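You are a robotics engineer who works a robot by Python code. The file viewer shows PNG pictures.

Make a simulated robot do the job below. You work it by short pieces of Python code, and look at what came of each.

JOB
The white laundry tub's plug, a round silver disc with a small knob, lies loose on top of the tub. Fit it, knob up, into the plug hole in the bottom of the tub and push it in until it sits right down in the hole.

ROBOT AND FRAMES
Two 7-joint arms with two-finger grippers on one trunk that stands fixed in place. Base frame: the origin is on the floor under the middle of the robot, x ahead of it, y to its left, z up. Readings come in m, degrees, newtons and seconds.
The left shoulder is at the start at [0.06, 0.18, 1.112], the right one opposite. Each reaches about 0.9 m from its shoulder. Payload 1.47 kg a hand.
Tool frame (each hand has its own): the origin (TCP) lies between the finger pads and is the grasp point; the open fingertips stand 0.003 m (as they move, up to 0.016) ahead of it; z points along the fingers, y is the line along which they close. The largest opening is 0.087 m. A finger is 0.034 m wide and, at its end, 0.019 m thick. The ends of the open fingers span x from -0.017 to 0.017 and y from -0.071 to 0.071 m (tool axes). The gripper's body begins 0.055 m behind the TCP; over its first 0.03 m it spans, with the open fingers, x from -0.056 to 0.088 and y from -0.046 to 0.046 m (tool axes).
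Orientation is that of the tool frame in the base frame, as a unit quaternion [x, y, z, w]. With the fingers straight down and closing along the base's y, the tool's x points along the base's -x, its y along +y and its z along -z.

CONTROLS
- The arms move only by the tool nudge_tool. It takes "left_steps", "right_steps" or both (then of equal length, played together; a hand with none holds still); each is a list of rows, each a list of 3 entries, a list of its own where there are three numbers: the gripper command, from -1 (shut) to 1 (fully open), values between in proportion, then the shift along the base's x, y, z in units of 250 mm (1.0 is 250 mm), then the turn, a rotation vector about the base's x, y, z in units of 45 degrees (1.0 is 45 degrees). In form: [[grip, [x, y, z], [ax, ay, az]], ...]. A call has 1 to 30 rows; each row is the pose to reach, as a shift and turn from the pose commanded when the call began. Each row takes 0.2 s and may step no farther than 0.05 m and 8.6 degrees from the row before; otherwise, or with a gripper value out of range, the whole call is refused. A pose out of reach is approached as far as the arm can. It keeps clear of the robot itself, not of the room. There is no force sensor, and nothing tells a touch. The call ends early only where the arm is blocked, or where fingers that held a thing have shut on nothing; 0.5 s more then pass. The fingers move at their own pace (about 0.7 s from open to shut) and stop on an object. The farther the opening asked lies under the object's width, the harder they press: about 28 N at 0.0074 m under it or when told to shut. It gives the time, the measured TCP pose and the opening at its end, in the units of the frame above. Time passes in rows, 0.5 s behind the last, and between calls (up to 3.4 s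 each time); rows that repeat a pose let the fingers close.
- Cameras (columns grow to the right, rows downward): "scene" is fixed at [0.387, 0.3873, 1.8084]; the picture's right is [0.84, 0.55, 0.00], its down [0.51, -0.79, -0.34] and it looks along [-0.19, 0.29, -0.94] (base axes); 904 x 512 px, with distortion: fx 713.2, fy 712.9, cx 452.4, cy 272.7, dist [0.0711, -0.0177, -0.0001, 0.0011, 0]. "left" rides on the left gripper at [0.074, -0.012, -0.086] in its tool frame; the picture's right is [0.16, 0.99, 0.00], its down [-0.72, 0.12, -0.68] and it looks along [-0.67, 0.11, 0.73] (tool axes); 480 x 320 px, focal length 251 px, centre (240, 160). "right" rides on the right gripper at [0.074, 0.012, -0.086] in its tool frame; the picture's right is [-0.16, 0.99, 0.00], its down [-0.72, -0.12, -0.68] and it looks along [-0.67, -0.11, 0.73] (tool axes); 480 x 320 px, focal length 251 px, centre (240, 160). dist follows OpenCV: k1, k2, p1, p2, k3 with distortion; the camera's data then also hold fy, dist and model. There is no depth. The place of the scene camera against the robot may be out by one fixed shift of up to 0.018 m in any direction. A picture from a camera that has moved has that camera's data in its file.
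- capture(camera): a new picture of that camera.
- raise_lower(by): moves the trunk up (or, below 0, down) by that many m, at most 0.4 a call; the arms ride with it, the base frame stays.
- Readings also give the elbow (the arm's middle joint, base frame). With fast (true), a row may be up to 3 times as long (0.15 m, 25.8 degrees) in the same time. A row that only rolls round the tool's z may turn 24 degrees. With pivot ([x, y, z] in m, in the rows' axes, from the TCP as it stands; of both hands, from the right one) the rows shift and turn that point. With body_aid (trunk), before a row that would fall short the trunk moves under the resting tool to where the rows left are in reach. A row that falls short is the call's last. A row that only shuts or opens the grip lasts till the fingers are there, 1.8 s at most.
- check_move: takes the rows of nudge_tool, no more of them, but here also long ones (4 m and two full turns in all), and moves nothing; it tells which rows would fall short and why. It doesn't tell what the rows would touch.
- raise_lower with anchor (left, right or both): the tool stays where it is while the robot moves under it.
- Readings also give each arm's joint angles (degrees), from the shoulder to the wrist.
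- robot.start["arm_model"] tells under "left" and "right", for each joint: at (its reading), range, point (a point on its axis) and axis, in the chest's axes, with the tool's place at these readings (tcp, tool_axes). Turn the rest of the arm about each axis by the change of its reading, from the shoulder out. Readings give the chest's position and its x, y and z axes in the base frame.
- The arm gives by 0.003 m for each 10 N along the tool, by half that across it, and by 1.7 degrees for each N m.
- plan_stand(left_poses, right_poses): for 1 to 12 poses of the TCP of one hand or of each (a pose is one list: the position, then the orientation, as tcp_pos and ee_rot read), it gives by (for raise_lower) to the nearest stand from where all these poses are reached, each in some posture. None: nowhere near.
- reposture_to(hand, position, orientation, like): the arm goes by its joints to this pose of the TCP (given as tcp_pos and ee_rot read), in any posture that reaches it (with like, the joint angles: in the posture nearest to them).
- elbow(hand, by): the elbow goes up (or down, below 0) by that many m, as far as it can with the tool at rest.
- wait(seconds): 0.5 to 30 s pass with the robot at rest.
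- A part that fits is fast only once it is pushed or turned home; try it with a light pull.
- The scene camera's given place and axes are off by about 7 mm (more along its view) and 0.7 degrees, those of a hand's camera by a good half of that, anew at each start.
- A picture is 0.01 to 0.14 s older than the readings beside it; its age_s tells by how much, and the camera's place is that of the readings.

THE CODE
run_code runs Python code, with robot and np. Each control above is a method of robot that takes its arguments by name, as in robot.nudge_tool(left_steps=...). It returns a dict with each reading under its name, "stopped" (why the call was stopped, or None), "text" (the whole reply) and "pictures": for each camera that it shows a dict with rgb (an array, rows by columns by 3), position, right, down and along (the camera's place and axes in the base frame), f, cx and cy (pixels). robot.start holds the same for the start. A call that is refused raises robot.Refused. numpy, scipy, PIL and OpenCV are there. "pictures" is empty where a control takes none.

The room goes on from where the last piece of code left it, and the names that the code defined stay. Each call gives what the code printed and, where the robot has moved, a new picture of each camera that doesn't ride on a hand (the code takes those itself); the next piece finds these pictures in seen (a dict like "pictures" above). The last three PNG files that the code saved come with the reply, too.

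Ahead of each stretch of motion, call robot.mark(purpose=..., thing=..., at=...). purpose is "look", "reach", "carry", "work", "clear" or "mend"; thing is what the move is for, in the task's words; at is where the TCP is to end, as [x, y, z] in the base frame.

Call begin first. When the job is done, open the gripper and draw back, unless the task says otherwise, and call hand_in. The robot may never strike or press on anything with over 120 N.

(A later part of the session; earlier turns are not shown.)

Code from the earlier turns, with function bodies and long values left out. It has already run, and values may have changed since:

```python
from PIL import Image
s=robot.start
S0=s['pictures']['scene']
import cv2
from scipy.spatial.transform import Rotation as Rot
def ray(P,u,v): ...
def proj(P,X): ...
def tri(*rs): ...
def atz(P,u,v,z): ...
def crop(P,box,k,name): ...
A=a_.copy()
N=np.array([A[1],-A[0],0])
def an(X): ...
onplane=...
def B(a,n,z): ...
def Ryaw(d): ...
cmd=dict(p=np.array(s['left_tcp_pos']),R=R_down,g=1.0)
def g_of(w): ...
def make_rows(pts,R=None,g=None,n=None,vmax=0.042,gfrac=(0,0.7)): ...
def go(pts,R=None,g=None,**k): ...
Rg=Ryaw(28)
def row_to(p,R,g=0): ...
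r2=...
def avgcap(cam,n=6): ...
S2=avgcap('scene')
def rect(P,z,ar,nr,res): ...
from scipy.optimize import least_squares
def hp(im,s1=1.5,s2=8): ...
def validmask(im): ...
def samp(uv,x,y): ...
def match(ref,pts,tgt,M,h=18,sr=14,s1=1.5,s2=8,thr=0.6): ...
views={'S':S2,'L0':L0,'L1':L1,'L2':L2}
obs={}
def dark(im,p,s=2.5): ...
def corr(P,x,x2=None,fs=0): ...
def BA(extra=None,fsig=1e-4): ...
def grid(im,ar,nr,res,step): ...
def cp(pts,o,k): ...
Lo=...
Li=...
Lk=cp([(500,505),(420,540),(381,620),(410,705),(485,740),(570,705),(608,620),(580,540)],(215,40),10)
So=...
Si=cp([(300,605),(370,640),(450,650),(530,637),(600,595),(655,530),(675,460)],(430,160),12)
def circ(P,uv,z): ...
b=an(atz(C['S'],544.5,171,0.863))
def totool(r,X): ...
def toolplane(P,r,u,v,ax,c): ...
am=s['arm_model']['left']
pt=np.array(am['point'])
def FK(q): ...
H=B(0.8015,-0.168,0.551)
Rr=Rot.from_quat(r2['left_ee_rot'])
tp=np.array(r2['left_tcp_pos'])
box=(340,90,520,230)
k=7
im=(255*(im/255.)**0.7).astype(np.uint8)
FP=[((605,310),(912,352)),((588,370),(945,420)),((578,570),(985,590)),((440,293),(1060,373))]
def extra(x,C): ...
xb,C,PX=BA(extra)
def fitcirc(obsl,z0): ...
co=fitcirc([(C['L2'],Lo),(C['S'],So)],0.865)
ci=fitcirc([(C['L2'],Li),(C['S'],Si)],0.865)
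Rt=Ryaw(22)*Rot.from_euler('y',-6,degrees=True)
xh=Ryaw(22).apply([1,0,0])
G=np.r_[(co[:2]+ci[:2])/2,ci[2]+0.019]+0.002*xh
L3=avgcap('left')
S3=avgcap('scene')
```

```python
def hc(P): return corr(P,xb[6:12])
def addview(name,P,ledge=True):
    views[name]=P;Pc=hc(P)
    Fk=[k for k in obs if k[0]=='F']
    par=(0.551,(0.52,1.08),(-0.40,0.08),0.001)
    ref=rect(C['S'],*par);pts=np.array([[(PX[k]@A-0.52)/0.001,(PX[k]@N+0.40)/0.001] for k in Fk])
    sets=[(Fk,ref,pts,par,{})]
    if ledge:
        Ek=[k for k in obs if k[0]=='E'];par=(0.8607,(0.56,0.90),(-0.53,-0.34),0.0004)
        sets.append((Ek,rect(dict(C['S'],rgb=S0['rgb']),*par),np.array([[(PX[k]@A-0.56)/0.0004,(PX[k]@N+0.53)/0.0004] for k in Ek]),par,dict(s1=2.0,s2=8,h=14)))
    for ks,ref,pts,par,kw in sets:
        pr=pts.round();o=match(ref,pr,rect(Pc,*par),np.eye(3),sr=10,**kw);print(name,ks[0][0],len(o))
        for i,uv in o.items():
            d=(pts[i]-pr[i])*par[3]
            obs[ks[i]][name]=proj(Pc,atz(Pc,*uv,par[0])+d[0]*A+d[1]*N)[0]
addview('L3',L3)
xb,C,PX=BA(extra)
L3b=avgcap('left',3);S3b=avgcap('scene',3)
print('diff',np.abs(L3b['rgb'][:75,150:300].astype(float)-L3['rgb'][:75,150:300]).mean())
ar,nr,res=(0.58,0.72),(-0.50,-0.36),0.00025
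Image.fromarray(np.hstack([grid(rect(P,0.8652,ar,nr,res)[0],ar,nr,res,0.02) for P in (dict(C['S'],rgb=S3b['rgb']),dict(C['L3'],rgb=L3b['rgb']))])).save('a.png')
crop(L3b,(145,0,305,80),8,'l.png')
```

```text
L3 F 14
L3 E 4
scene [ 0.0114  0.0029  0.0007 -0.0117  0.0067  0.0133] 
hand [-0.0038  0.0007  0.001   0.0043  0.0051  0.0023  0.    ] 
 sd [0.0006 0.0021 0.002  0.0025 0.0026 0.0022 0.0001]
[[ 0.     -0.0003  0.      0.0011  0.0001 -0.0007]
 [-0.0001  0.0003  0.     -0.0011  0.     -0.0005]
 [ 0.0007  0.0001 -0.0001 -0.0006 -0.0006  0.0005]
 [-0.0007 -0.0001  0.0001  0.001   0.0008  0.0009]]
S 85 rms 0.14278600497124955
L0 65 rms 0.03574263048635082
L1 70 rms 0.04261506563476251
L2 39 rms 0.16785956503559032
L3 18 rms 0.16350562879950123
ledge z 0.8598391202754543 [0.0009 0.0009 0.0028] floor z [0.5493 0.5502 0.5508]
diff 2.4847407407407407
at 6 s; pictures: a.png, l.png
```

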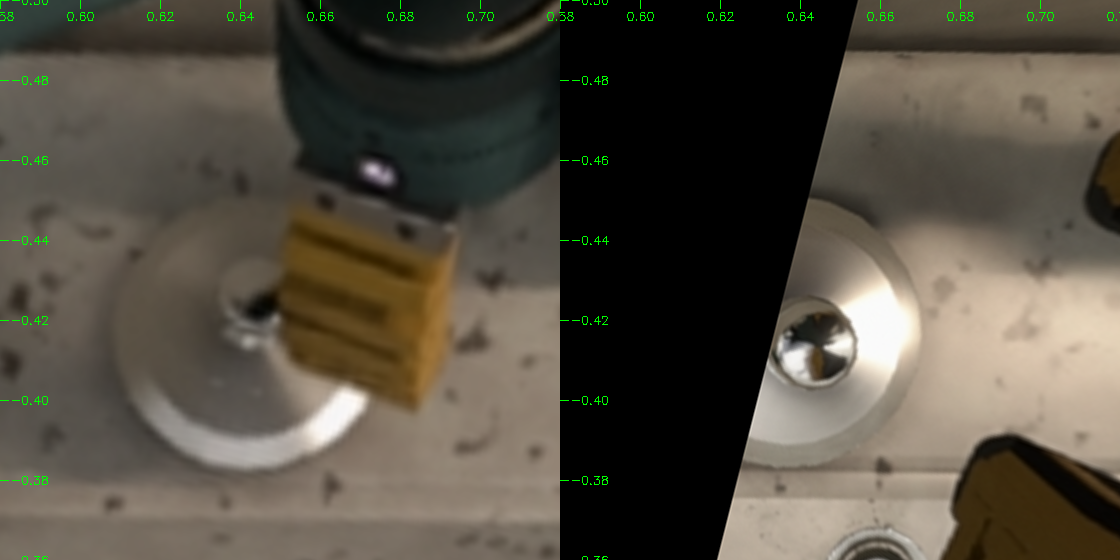

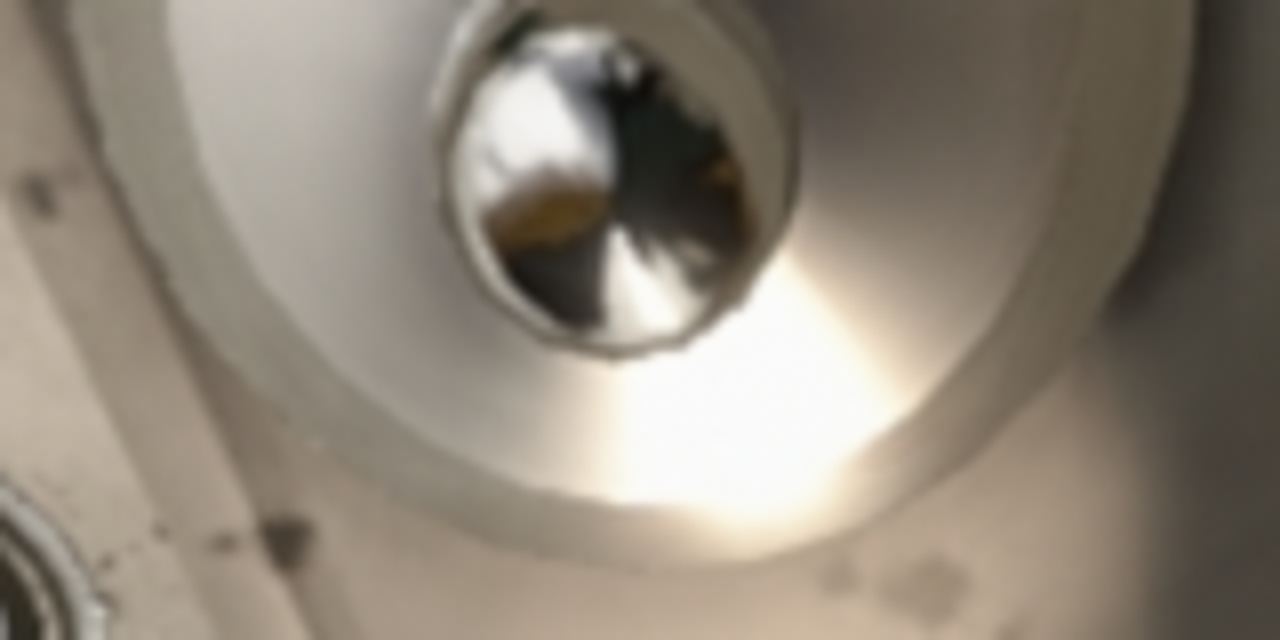

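```python
L3c=avgcap('left',3);S3c=avgcap('scene',3)
for P in (L3,L3b,L3c): print(P['position'],P['along'],P['right'])
Image.fromarray(np.vstack([P['rgb'][:90,130:380] for P in (L3,L3b,L3c)])).resize((1000,1080),Image.BICUBIC).save('l.png')
Image.fromarray(np.hstack([P['rgb'][165:240,405:495] for P in (S3,S3b,S3c)])).resize((1620,450),Image.BICUBIC).save('s.png')
for k in obs:
    if k[0]=='E': print(k,an(PX[k]),{v:(proj(C[v],PX[k])[0]-uv).round(2) for v,uv in obs[k].items()})
ar,nr,res=(0.58,0.82),(-0.50,-0.36),0.0003
Image.fromarray(np.vstack([grid(rect(P,0.86,ar,nr,res)[0],ar,nr,res,0.02) for P in (dict(C['S'],rgb=S3b['rgb']),dict(C['L3'],rgb=L3b['rgb']),C['L2'])])).save('a.png')
```

```text
[0.1013 0.7364 1.0022] [ 0.6496  0.3811 -0.6578] [-0.5191  0.8545 -0.0175]
[0.1013 0.7364 1.0022] [ 0.6496  0.3811 -0.6578] [-0.5191  0.8545 -0.0175]
[0.1013 0.7364 1.0022] [ 0.6496  0.3811 -0.6578] [-0.5191  0.8545 -0.0175]
('E', 0) [ 0.6404 -0.3966  0.8598] {'S': array([-0.22,  0.11]), 'L2': array([0.05, 0.11])}
('E', 1) [ 0.6388 -0.4347  0.8597] {'S': array([-0.19,  0.05]), 'L2': array([0.02, 0.1 ])}
('E', 2) [ 0.6632 -0.3814  0.8593] {'S': array([-0.26, -0.04]), 'L2': array([0.12, 0.03]), 'L3': array([-0.1,  0.1])}
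('E', 3) [ 0.7027 -0.4754  0.8598] {'S': array([-0.01, -0.12]), 'L2': array([ 0.04, -0.09]), 'L3': array([-0.06,  0.05])}
('E', 4) [ 0.7629 -0.4303  0.8608] {'S': array([0.47, 1.26]), 'L2': array([ 0.5 , -0.31])}
('E', 5) [ 0.8944 -0.4045  0.8599] {'S': array([ 0.04, -0.1 ]), 'L2': array([-0.08, -0.09])}
('E', 6) [ 0.6097 -0.376   0.8601] {'S': array([ 0.97, -0.  ]), 'L2': array([ 0.02, -0.22])}
('E', 7) [ 0.6405 -0.457   0.8597] {'S': array([-0.17,  0.02]), 'L2': array([0.  , 0.08])}
('E', 8) [ 0.7407 -0.4289  0.8598] {'S': array([ 0.02, -0.13]), 'L2': array([-0.08, -0.03])}
('E', 9) [ 0.7456 -0.4368  0.8599] {'S': array([-0.01,  0.08]), 'L2': array([0.05, 0.03])}
('E', 10) [ 0.7517 -0.4309  0.8598] {'S': array([-0.01, -0.13]), 'L2': array([-0.09, -0.01])}
('E', 11) [ 0.7307 -0.3884  0.8595] {'S': array([ 0.05, -0.34]), 'L2': array([0.17, 0.13]), 'L3': array([-0.32, -0.1 ])}
('E', 12) [ 0.8455 -0.384   0.8598] {'S': array([-0.05, -0.07]), 'L2': array([-1.23,  0.05]), 'L3': array([ 0.43, -0.05])}
at 6 s; pictures: l.png, s.png, a.png
```

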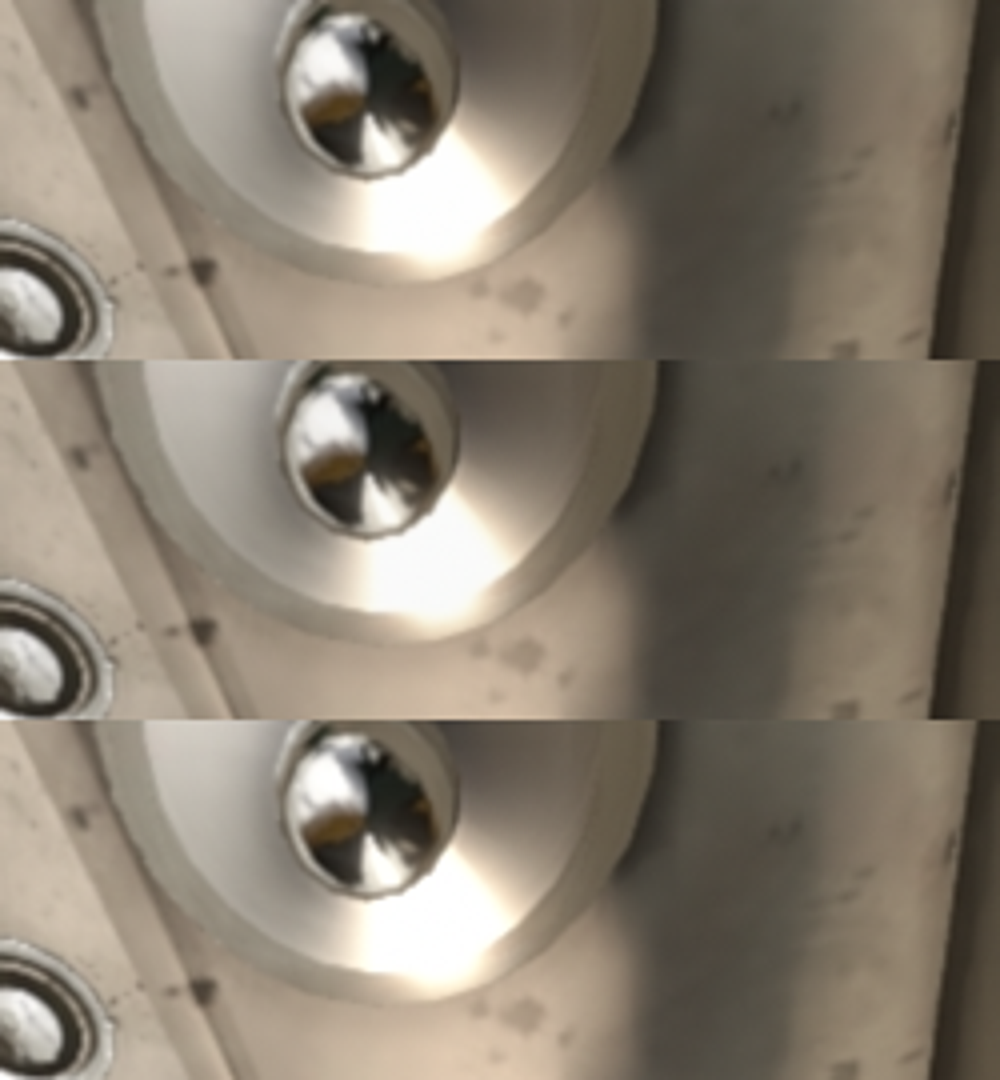

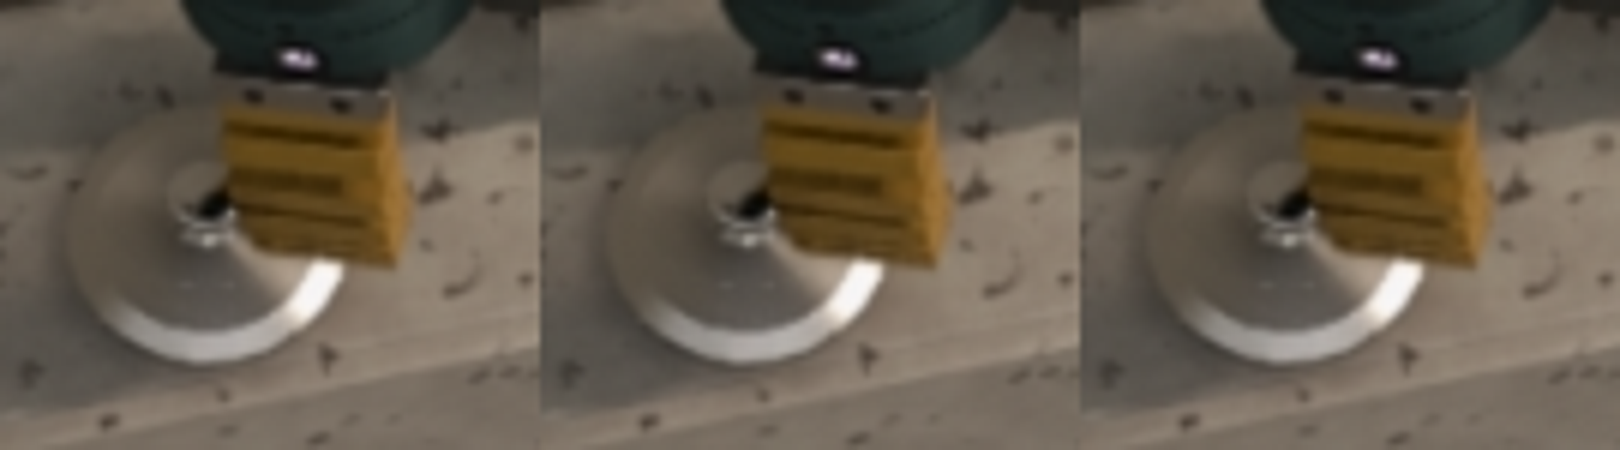

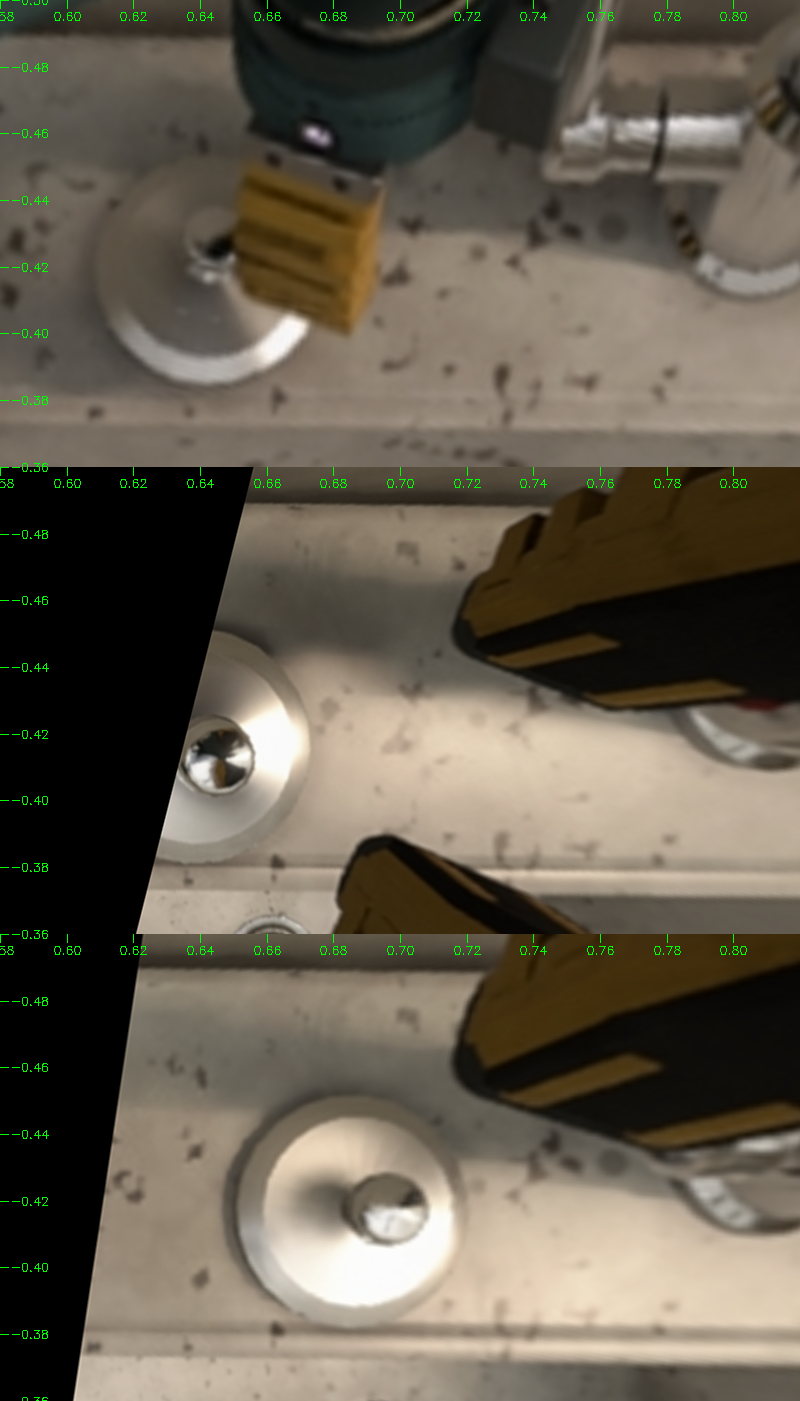

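```python
print(L3c['age_s'],S3c['age_s'])
r3=robot.wait(seconds=0.8);print(r3['time_s'],r3['left_tcp_pos'],r3['left_ee_rot'])
L4=avgcap('left',4);S4=avgcap('scene',4)
ar,nr,res=(0.56,0.72),(-0.50,-0.36),0.00025
Image.fromarray(np.hstack([grid(rect(P,0.8645,ar,nr,res)[0],ar,nr,res,0.02) for P in (dict(C['S'],rgb=S4['rgb']),hc(L4))])).save('a.png')
crop(L4,(145,0,305,80),8,'l.png')
```

```text
0.048 0.088
6.7 [0.1733, 0.7774, 0.9242] [-0.193, 0.98, 0.011, 0.052]
at 7 s; pictures: scene, a.png, l.png
```

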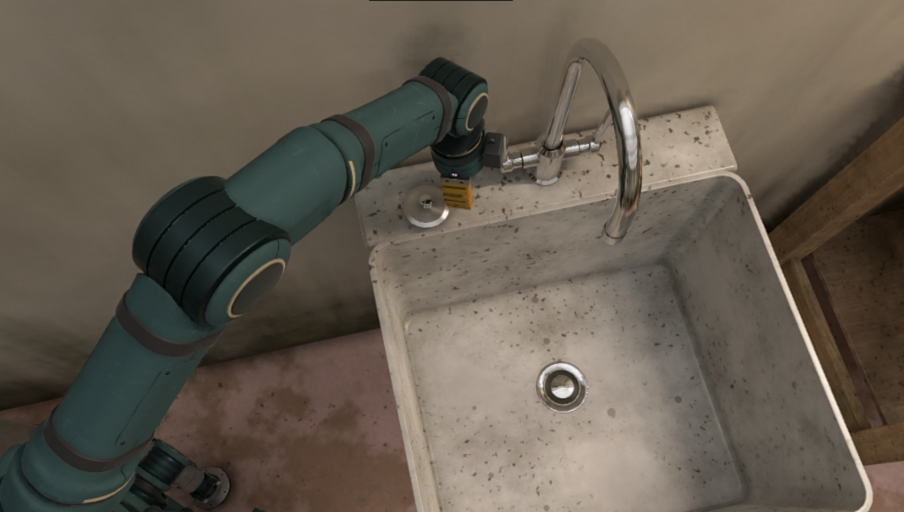

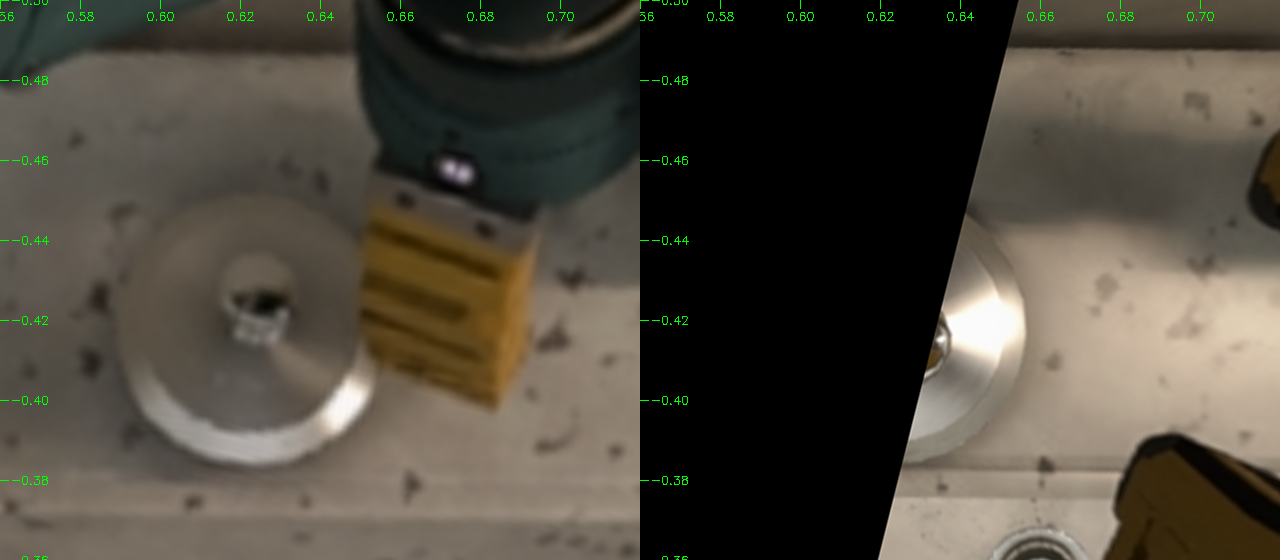

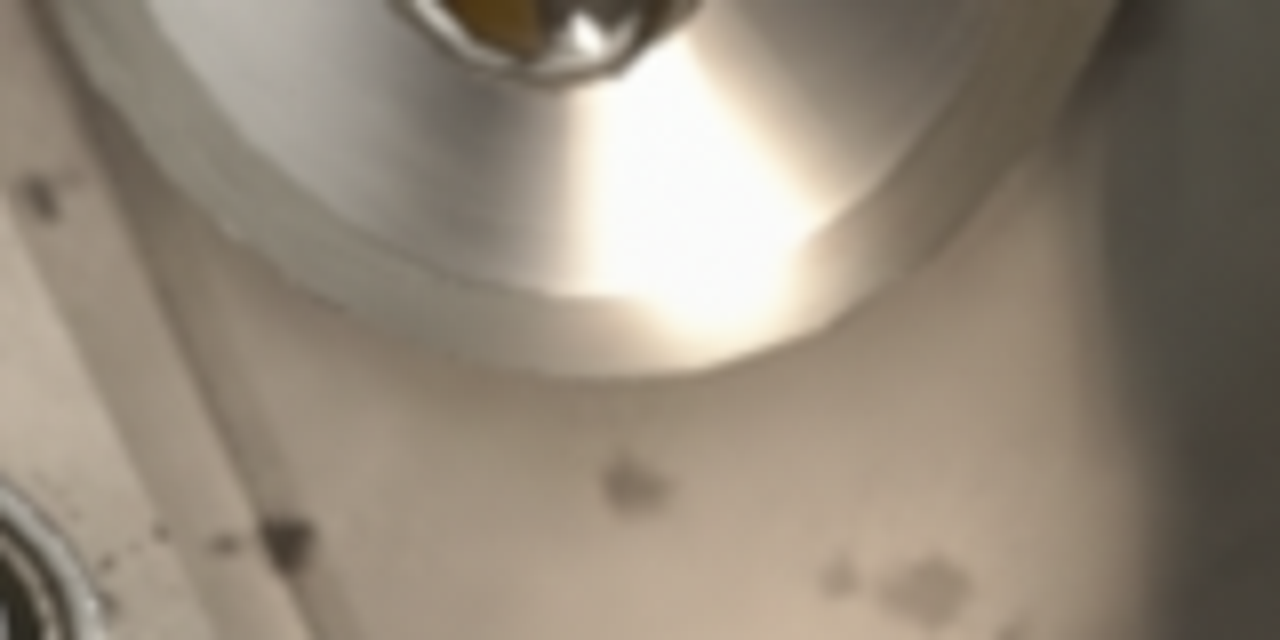

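```python
Lo4=cp([(60,45),(150,165),(230,238),(350,312),(470,360),(600,378),(710,367),(825,328),(930,250),(1040,130),(1110,20)],(145,0),8)
Li4=cp([(155,15),(250,145),(360,232),(480,282),(600,299),(820,225),(900,140),(975,20)],(145,0),8)
print(circ(hc(L4),Lo4,0.8645),circ(hc(L4),Li4,0.8687))
yaw=32
Rt=Ryaw(yaw)*Rot.from_euler('y',-6,degrees=True)
xh=Ryaw(yaw).apply([1,0,0]);yh=Ryaw(yaw).apply([0,1,0])
G=B(0.6225,-0.418,0.8892)+0.001*xh
robot.mark(purpose='reach',thing="the plug's knob",at=G.tolist())
r5=go([B(0.642,-0.418,0.921),G+[0,0,0.014]+0.002*A,G],R=Rt,n=7)
L5=avgcap('left',4);S5=avgcap('scene',4)
crop(L5,(0,0,480,320),3,'l.png');crop(S5,(350,60,510,260),6,'s.png')
```

```text
[ 0.6214 -0.418   0.0348  0.0002] [ 0.6231 -0.4175  0.0261  0.0001]
time_s: 8.4
left_tcp_pos: [0.1352, 0.7357, 0.8893]
left_ee_rot: [-0.276, 0.96, 0.015, 0.052]
left_opening: 0.0355
left_joint angles: [70.7, 24.1, -17.3, 89.8, 14.7, 44.0, -62.5]
left_elbow: [0.1088, 0.455, 1.2796]
left joints allow a turn about the tool's z of: [150.0, -260.0]
trunk travel left (down, up): [-0.042, 0.188]
chest position: [0.03, -0.001, 1.0425]
stopped None cmd [0.1344 0.737  0.8892]
at 8 s; pictures: scene, l.png, s.png
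```

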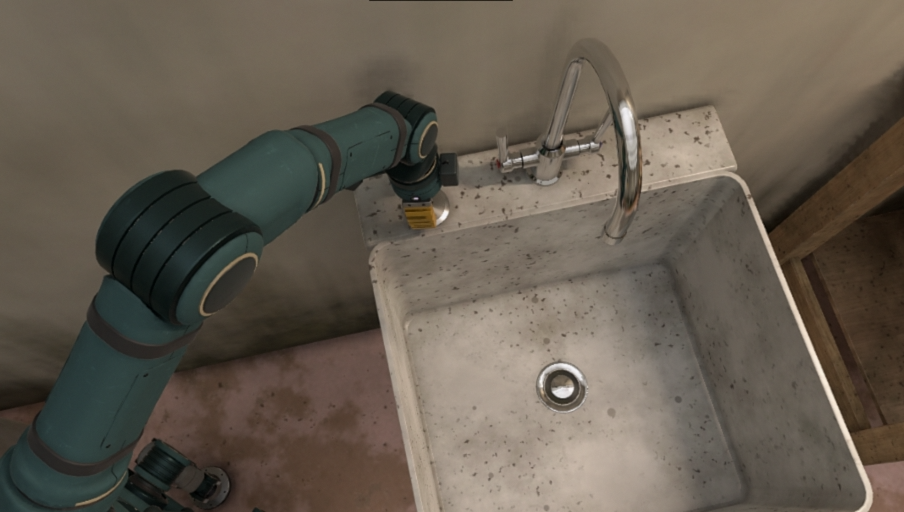

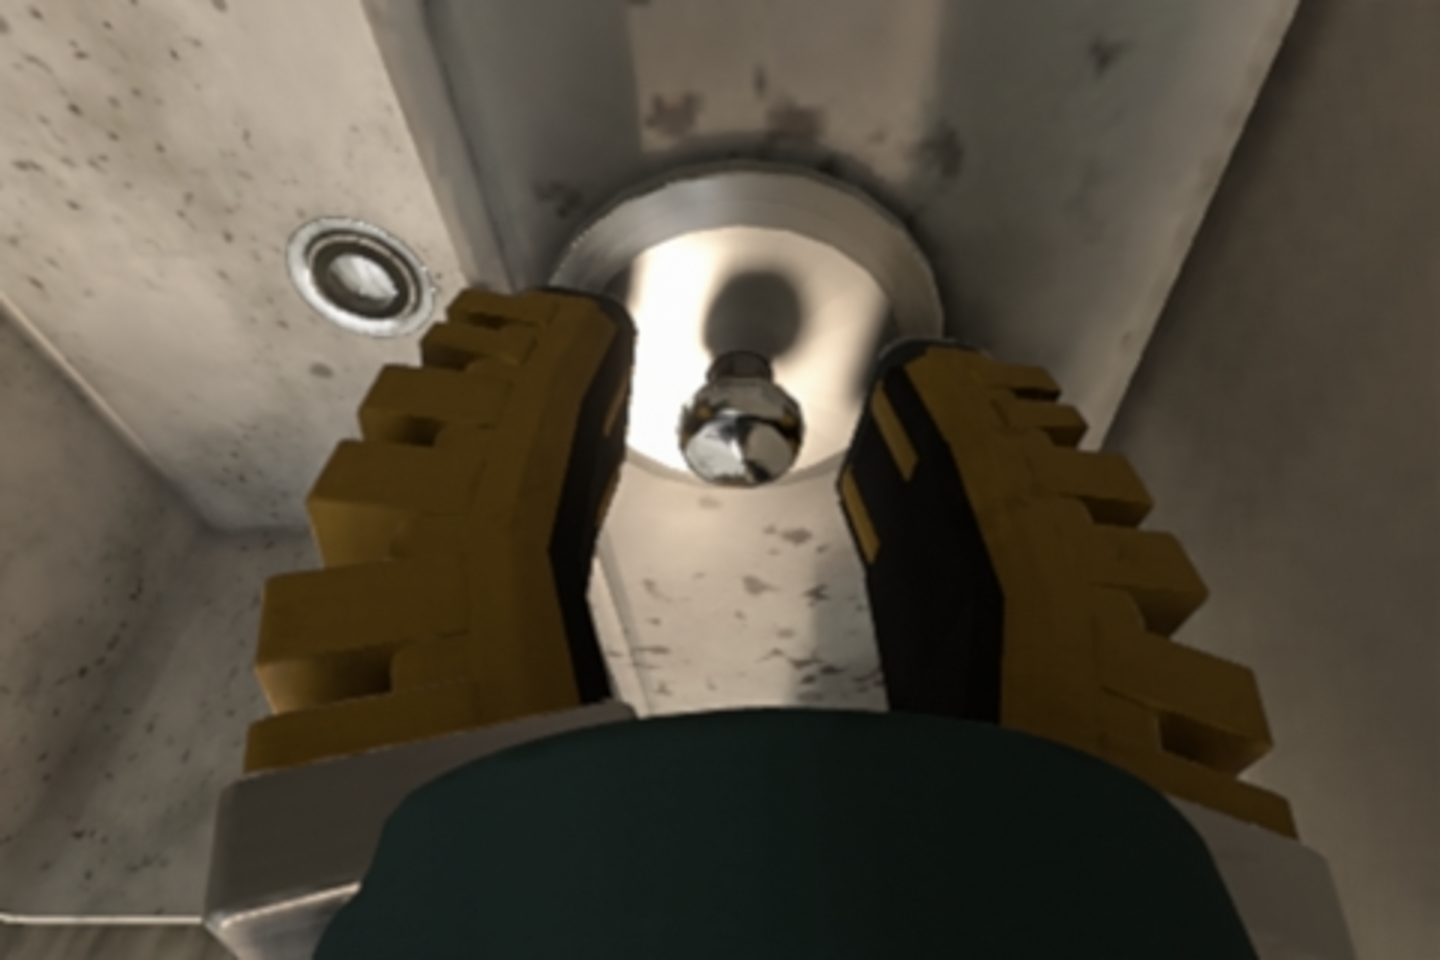

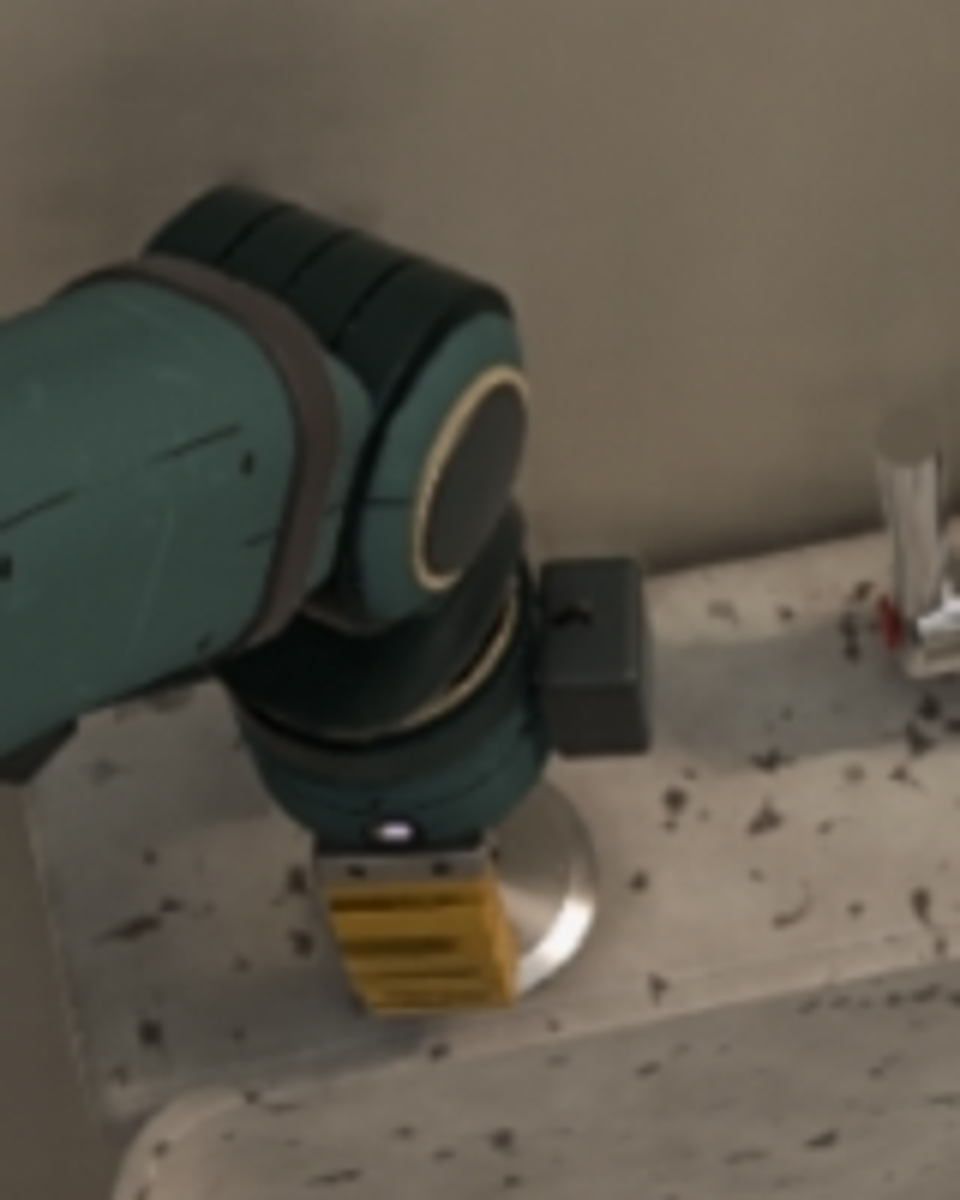

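```python
P=hc(L5)
Lo5=cp([(553,282),(580,235),(640,195),(720,171),(790,174),(860,197),(915,245),(940,310)],(0,0),3)
Li5=cp([(640,255),(690,231),(745,226),(810,237),(865,272),(893,315)],(0,0),3)
for z in (0.8625,0.8645,0.8665): print(z,circ(P,Lo5,z),circ(P,Li5,z+0.0042))
ap=onplane(P,*cp([(742,451)],(0,0),3)[0],A,0.6225);print('apex',an(ap),totool(r5,ap))
kc=onplane(P,*cp([(741,431)],(0,0),3)[0],A,0.6225);print('knob c',an(kc),totool(r5,kc))
st=onplane(P,*cp([(741,377)],(0,0),3)[0],A,0.6225);print('stem base',an(st),totool(r5,st))
crop(L5,(170,40,330,175),8,'l.png')
```

```text
0.8625 [ 0.624  -0.4168  0.0342  0.0002] [ 0.6224 -0.4167  0.0264  0.0001]
0.8645 [ 0.6223 -0.4169  0.0335  0.0002] [ 0.6207 -0.4167  0.0259  0.0001]
0.8665 [ 0.6207 -0.417   0.0328  0.0002] [ 0.619  -0.4168  0.0253  0.0001]
apex [ 0.6225 -0.4168  0.8861] [-0.0009  0.0004  0.0033]
knob c [ 0.6225 -0.4167  0.8818] [-0.0005  0.0003  0.0076]
stem base [ 0.6225 -0.4168  0.869 ] [0.0009 0.0003 0.0204]
at 8 s; pictures: l.png
```

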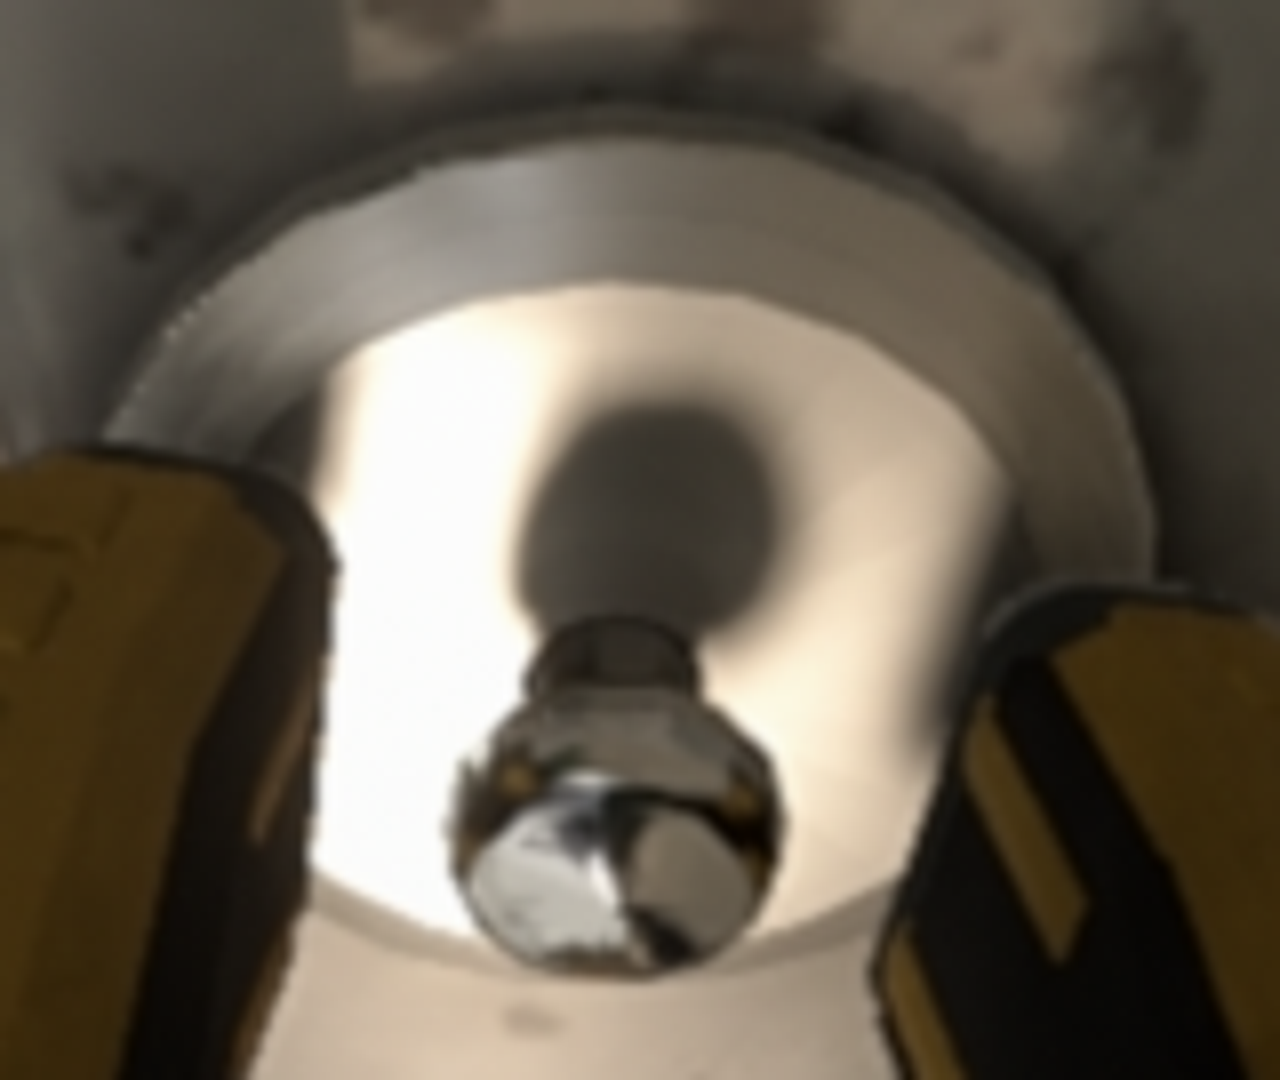

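```python
G2=cmd['p']+[0,0,-0.0025]
robot.mark(purpose='reach',thing="the plug's knob",at=G2.tolist())
d=[0,0,-0.0025/0.25]
r6=robot.nudge_tool(left_steps=[[g_of(0.028),d,[0,0,0]],[-1,d,[0,0,0]]]);cmd.update(p=G2,g=-1.0)
print(r6['left_tcp_pos'],r6['left_ee_rot'],r6['left_opening'],r6['stopped'])
L6=avgcap('left',4)
crop(L6,(0,0,480,320),3,'l.png');crop(L6,(170,40,330,175),8,'l2.png')
```

```text
[0.1349, 0.7367, 0.8857] [-0.276, 0.96, 0.016, 0.052] 0.0082 None
at 9 s; pictures: scene, l.png, l2.png
```

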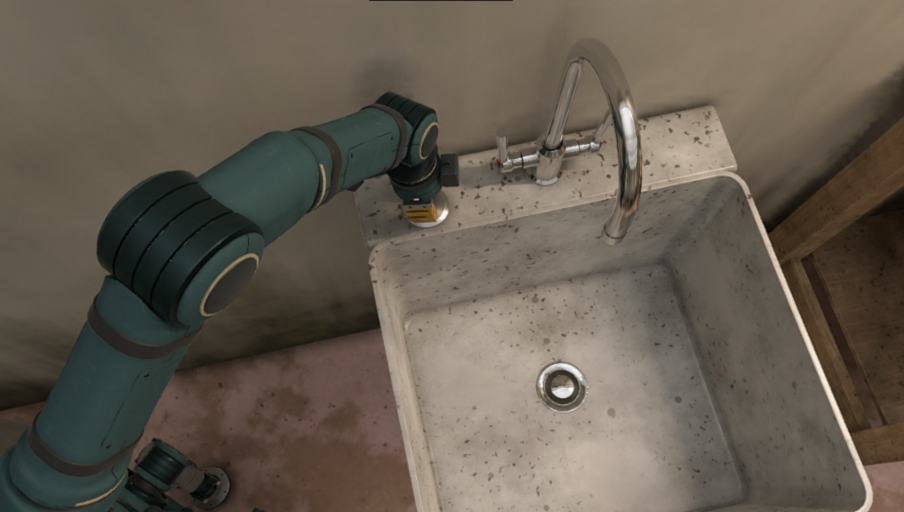

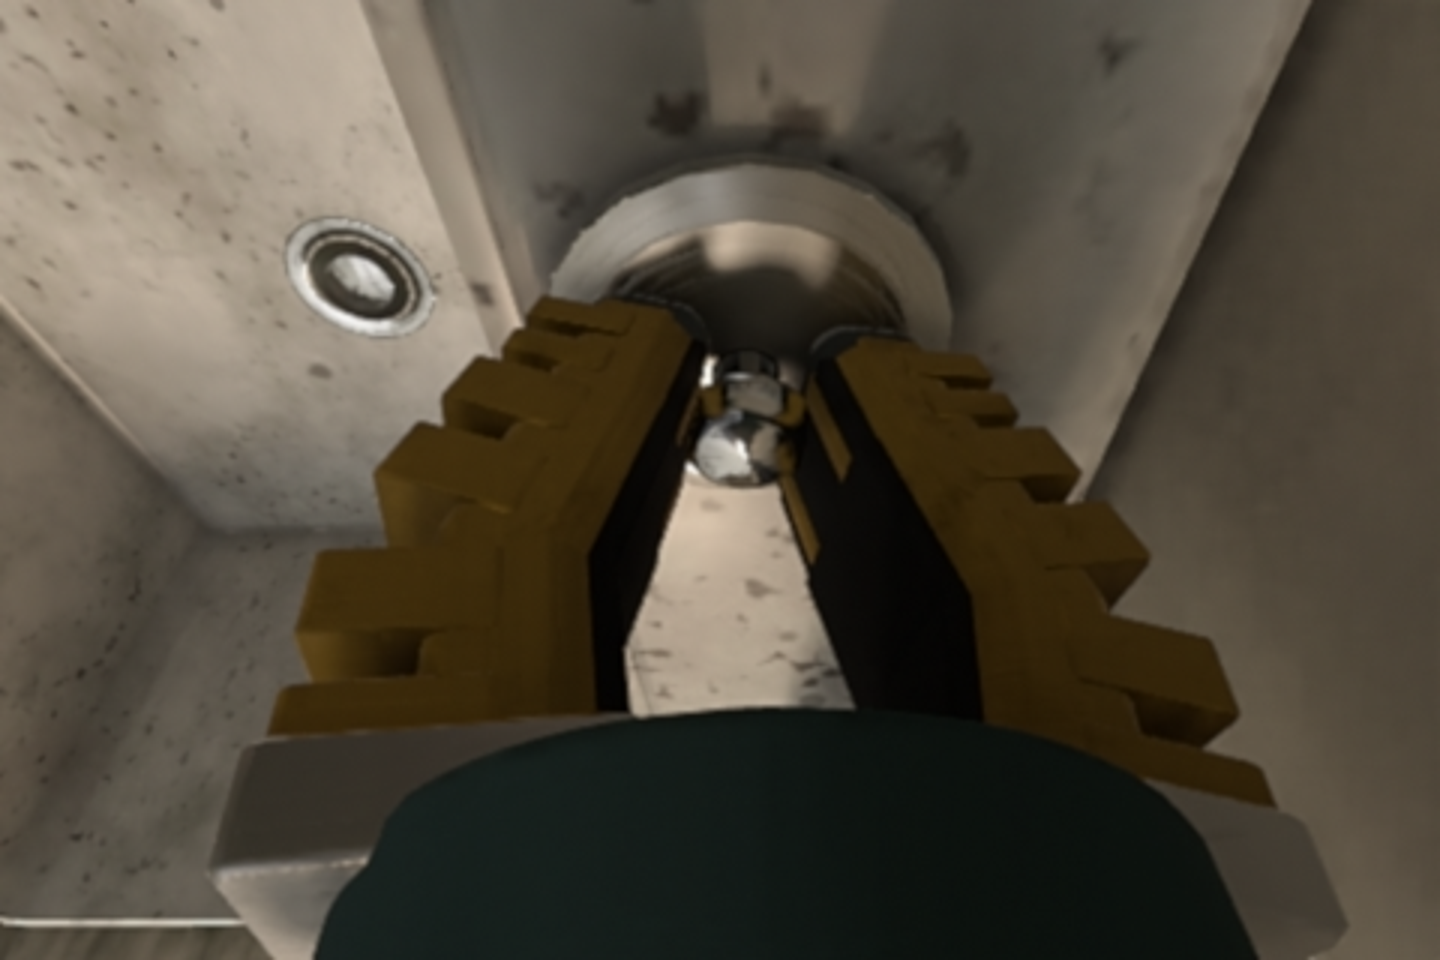

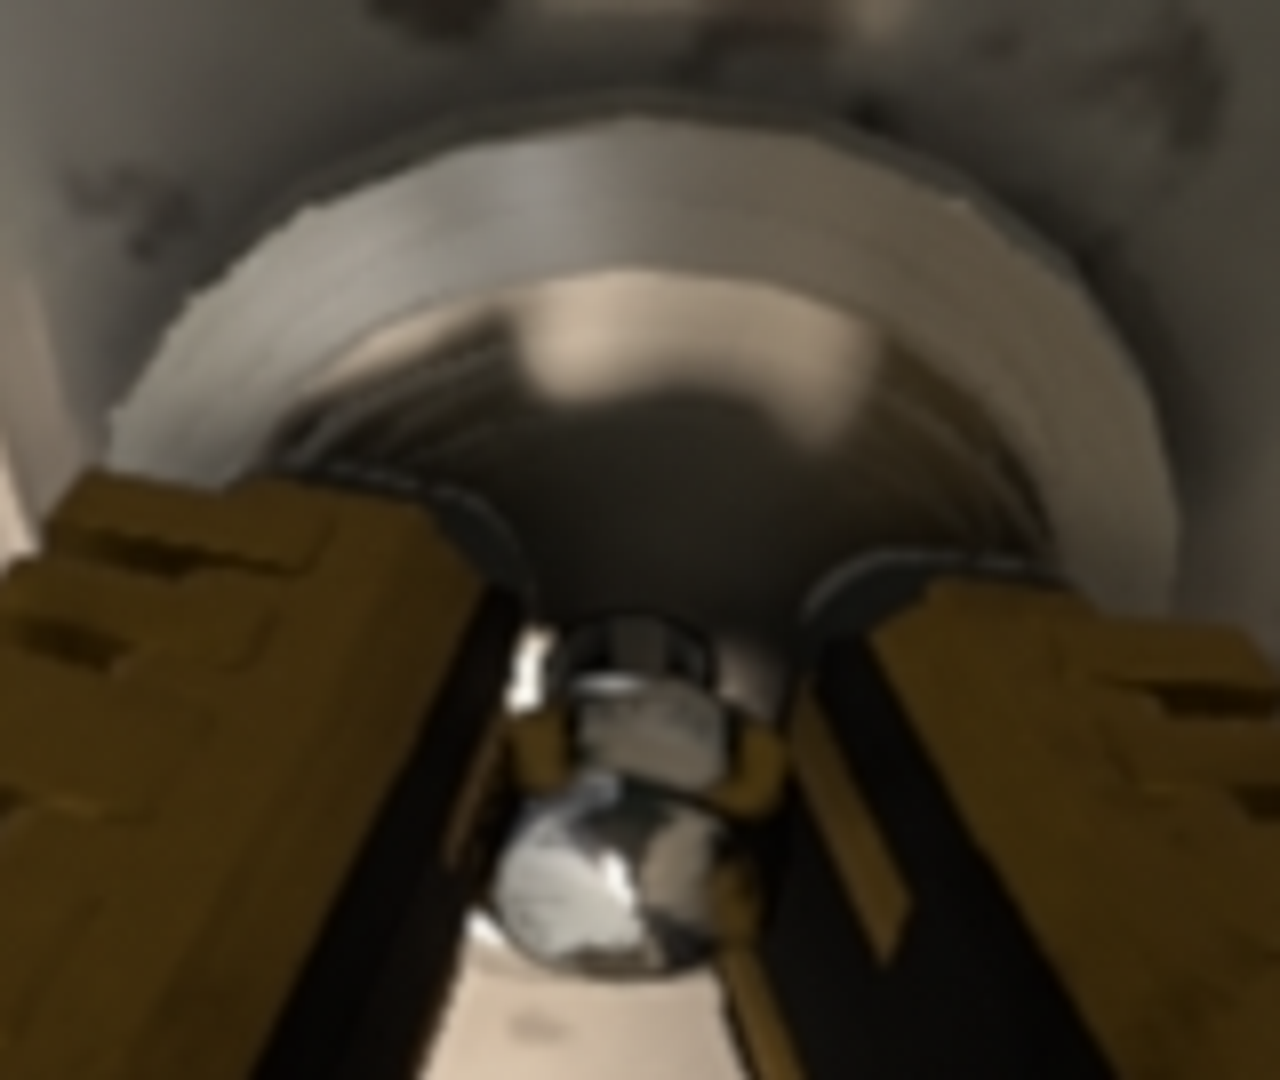

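```python
for k in [('E',4),('E',6),('E',12)]: obs.pop(k,None)
addview('L6',L6,ledge=False)
xb,C,PX=BA(extra)
H=atz(C['S'],561.7,387.0,0.5505);print('hole',H,an(H))
top=np.r_[H[:2],0.635]
pts=[B(0.624,-0.412,0.912),B(0.635,-0.37,0.925),B(0.66,-0.295,0.91),B(0.755,-0.195,0.78),top]
rows,_=make_rows(pts);ck=robot.check_move(left_steps=rows)['text'];print(len(rows),ck)
if 'every row' in ck:
    robot.mark(purpose='carry',thing="the plug, to the plug hole",at=[float(H[0]),float(H[1]),0.578])
    r7=go(pts)
    L7=avgcap('left',4);S7=avgcap('scene',4)
    crop(L7,(0,0,480,320),3,'l.png');print('elbow',an(np.array(r7['left_elbow'])))
```

```text
L6 F 23
scene [ 0.0091  0.0011 -0.0013 -0.0133  0.0098  0.011 ] 
hand [-0.0037  0.0012  0.0013  0.0018  0.006   0.0015  0.    ] 
 sd [0.0006 0.0021 0.002  0.0027 0.0021 0.002  0.0001]
[[-0.     -0.0003 -0.0001  0.0009  0.0001 -0.0008]
 [-0.0001  0.0003  0.0001 -0.0014 -0.0001 -0.0007]
 [ 0.0006  0.0001 -0.      0.0002 -0.0006 -0.0004]
 [-0.0009 -0.0002  0.0002  0.0008  0.0011  0.0015]
 [ 0.0002  0.0002 -0.0002 -0.0003 -0.0001  0.0005]]
S 82 rms 0.06208545751691915
L0 65 rms 0.03856436111024275
L1 70 rms 0.04591551486707896
L2 36 rms 0.06278346301209668
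L3 17 rms 0.1574592023792593
L6 23 rms 0.15471800274512873
ledge z 0.8598963569365619 [0.0009 0.0009 0.0028] floor z [0.5488 0.5492 0.5498]
hole [0.4437 0.6882 0.5505] [ 0.8025 -0.1627  0.5505]
18 every row is in reach
time_s: 13.0
left_tcp_pos: [0.4442, 0.6865, 0.636]
left_ee_rot: [-0.276, 0.96, 0.016, 0.052]
left_opening: 0.0055
left_joint angles: [49.8, 66.7, -13.6, 55.9, 4.8, 36.0, -25.1]
left_elbow: [0.2745, 0.4754, 1.0504]
left joints allow a turn about the tool's z of: [170.0, -220.0]
trunk travel left (down, up): [-0.042, 0.188]
chest position: [0.0308, -0.0006, 1.0405]
stopped None cmd [0.4437 0.6882 0.635 ]
elbow [ 0.532  -0.1353  1.0504]
at 13 s; pictures: scene, l.png
```

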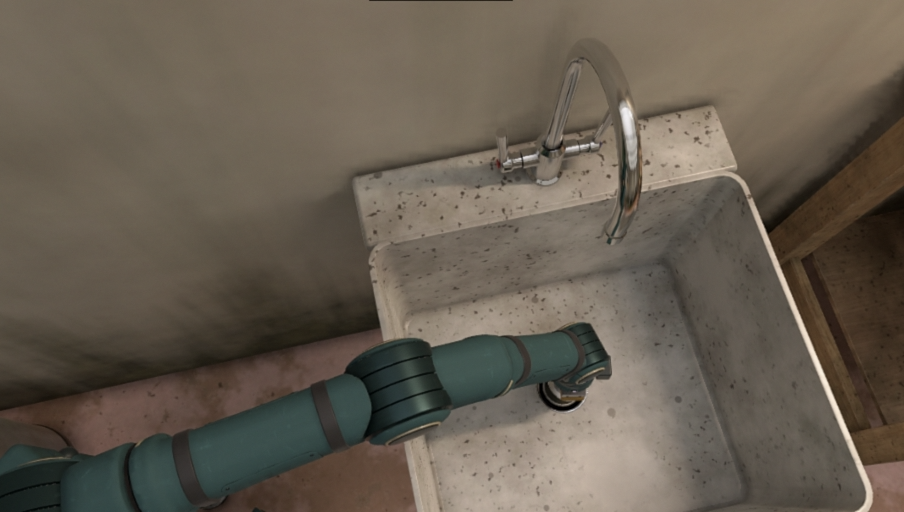

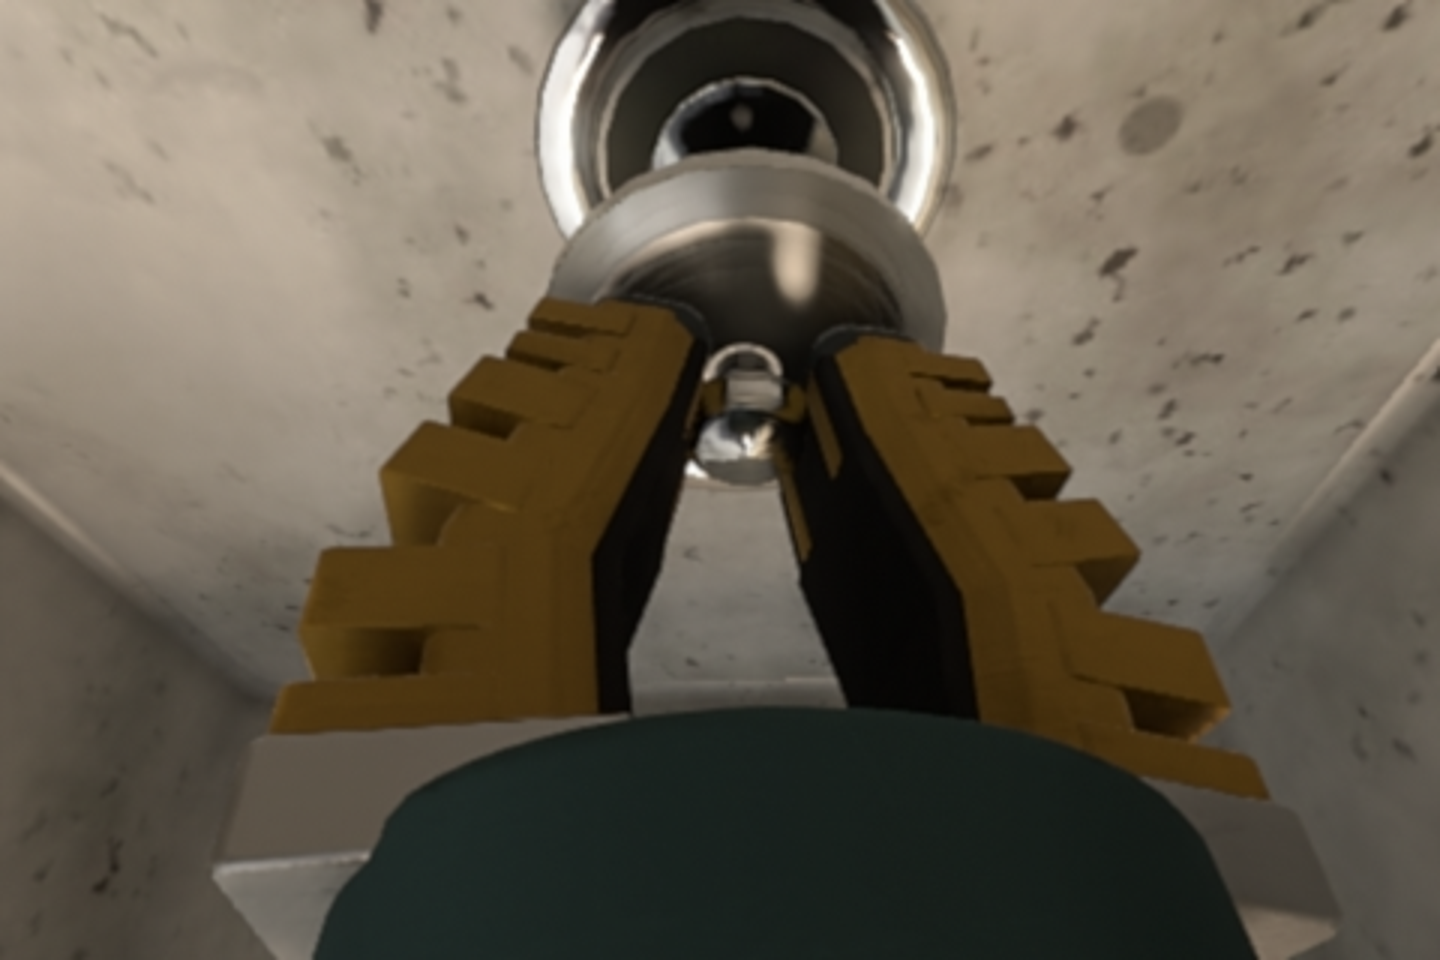

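```python
addview('L7',L7,ledge=False)
xb,C,PX=BA(extra)
crop(L7,(170,0,330,130),8,'l.png')
ar,nr,res=(0.74,0.87),(-0.23,-0.10),0.00025
ims=[grid(rect(C[v],0.550,ar,nr,res)[0],ar,nr,res,0.02) for v in ('S','L1','L6','L7')]
Image.fromarray(np.vstack([np.hstack(ims[:2]),np.hstack(ims[2:])])).save('b.png')
```

```text
L7 F 6
scene [ 0.0099  0.0025 -0.0015 -0.0118  0.0091  0.0096] 
hand [-0.0038  0.0011  0.0011  0.0017  0.0073  0.0014  0.    ] 
 sd [0.0006 0.0021 0.0019 0.0017 0.0017 0.0019 0.0001]
[[-0.     -0.0003 -0.      0.0007  0.0003 -0.0011]
 [-0.      0.0002  0.0002 -0.0017  0.0002 -0.001 ]
 [ 0.0006  0.0001 -0.0001  0.     -0.0005 -0.0007]
 [-0.0008 -0.0002  0.0002  0.0006  0.0012  0.0013]
 [ 0.0003  0.0002 -0.0002 -0.0009 -0.0001  0.0004]
 [-0.0002  0.     -0.      0.0014 -0.0007  0.0013]]
S 82 rms 0.06812668788411812
L0 65 rms 0.06396049873464335
L1 70 rms 0.06762389776868473
L2 36 rms 0.06337330294923263
L3 17 rms 0.160253836932352
L6 23 rms 0.15445499891459094
L7 6 rms 0.1956033866192018
ledge z 0.8601716585939327 [0.0007 0.0008 0.0027] floor z [0.549  0.5497 0.5504]
at 13 s; pictures: l.png, b.png
```

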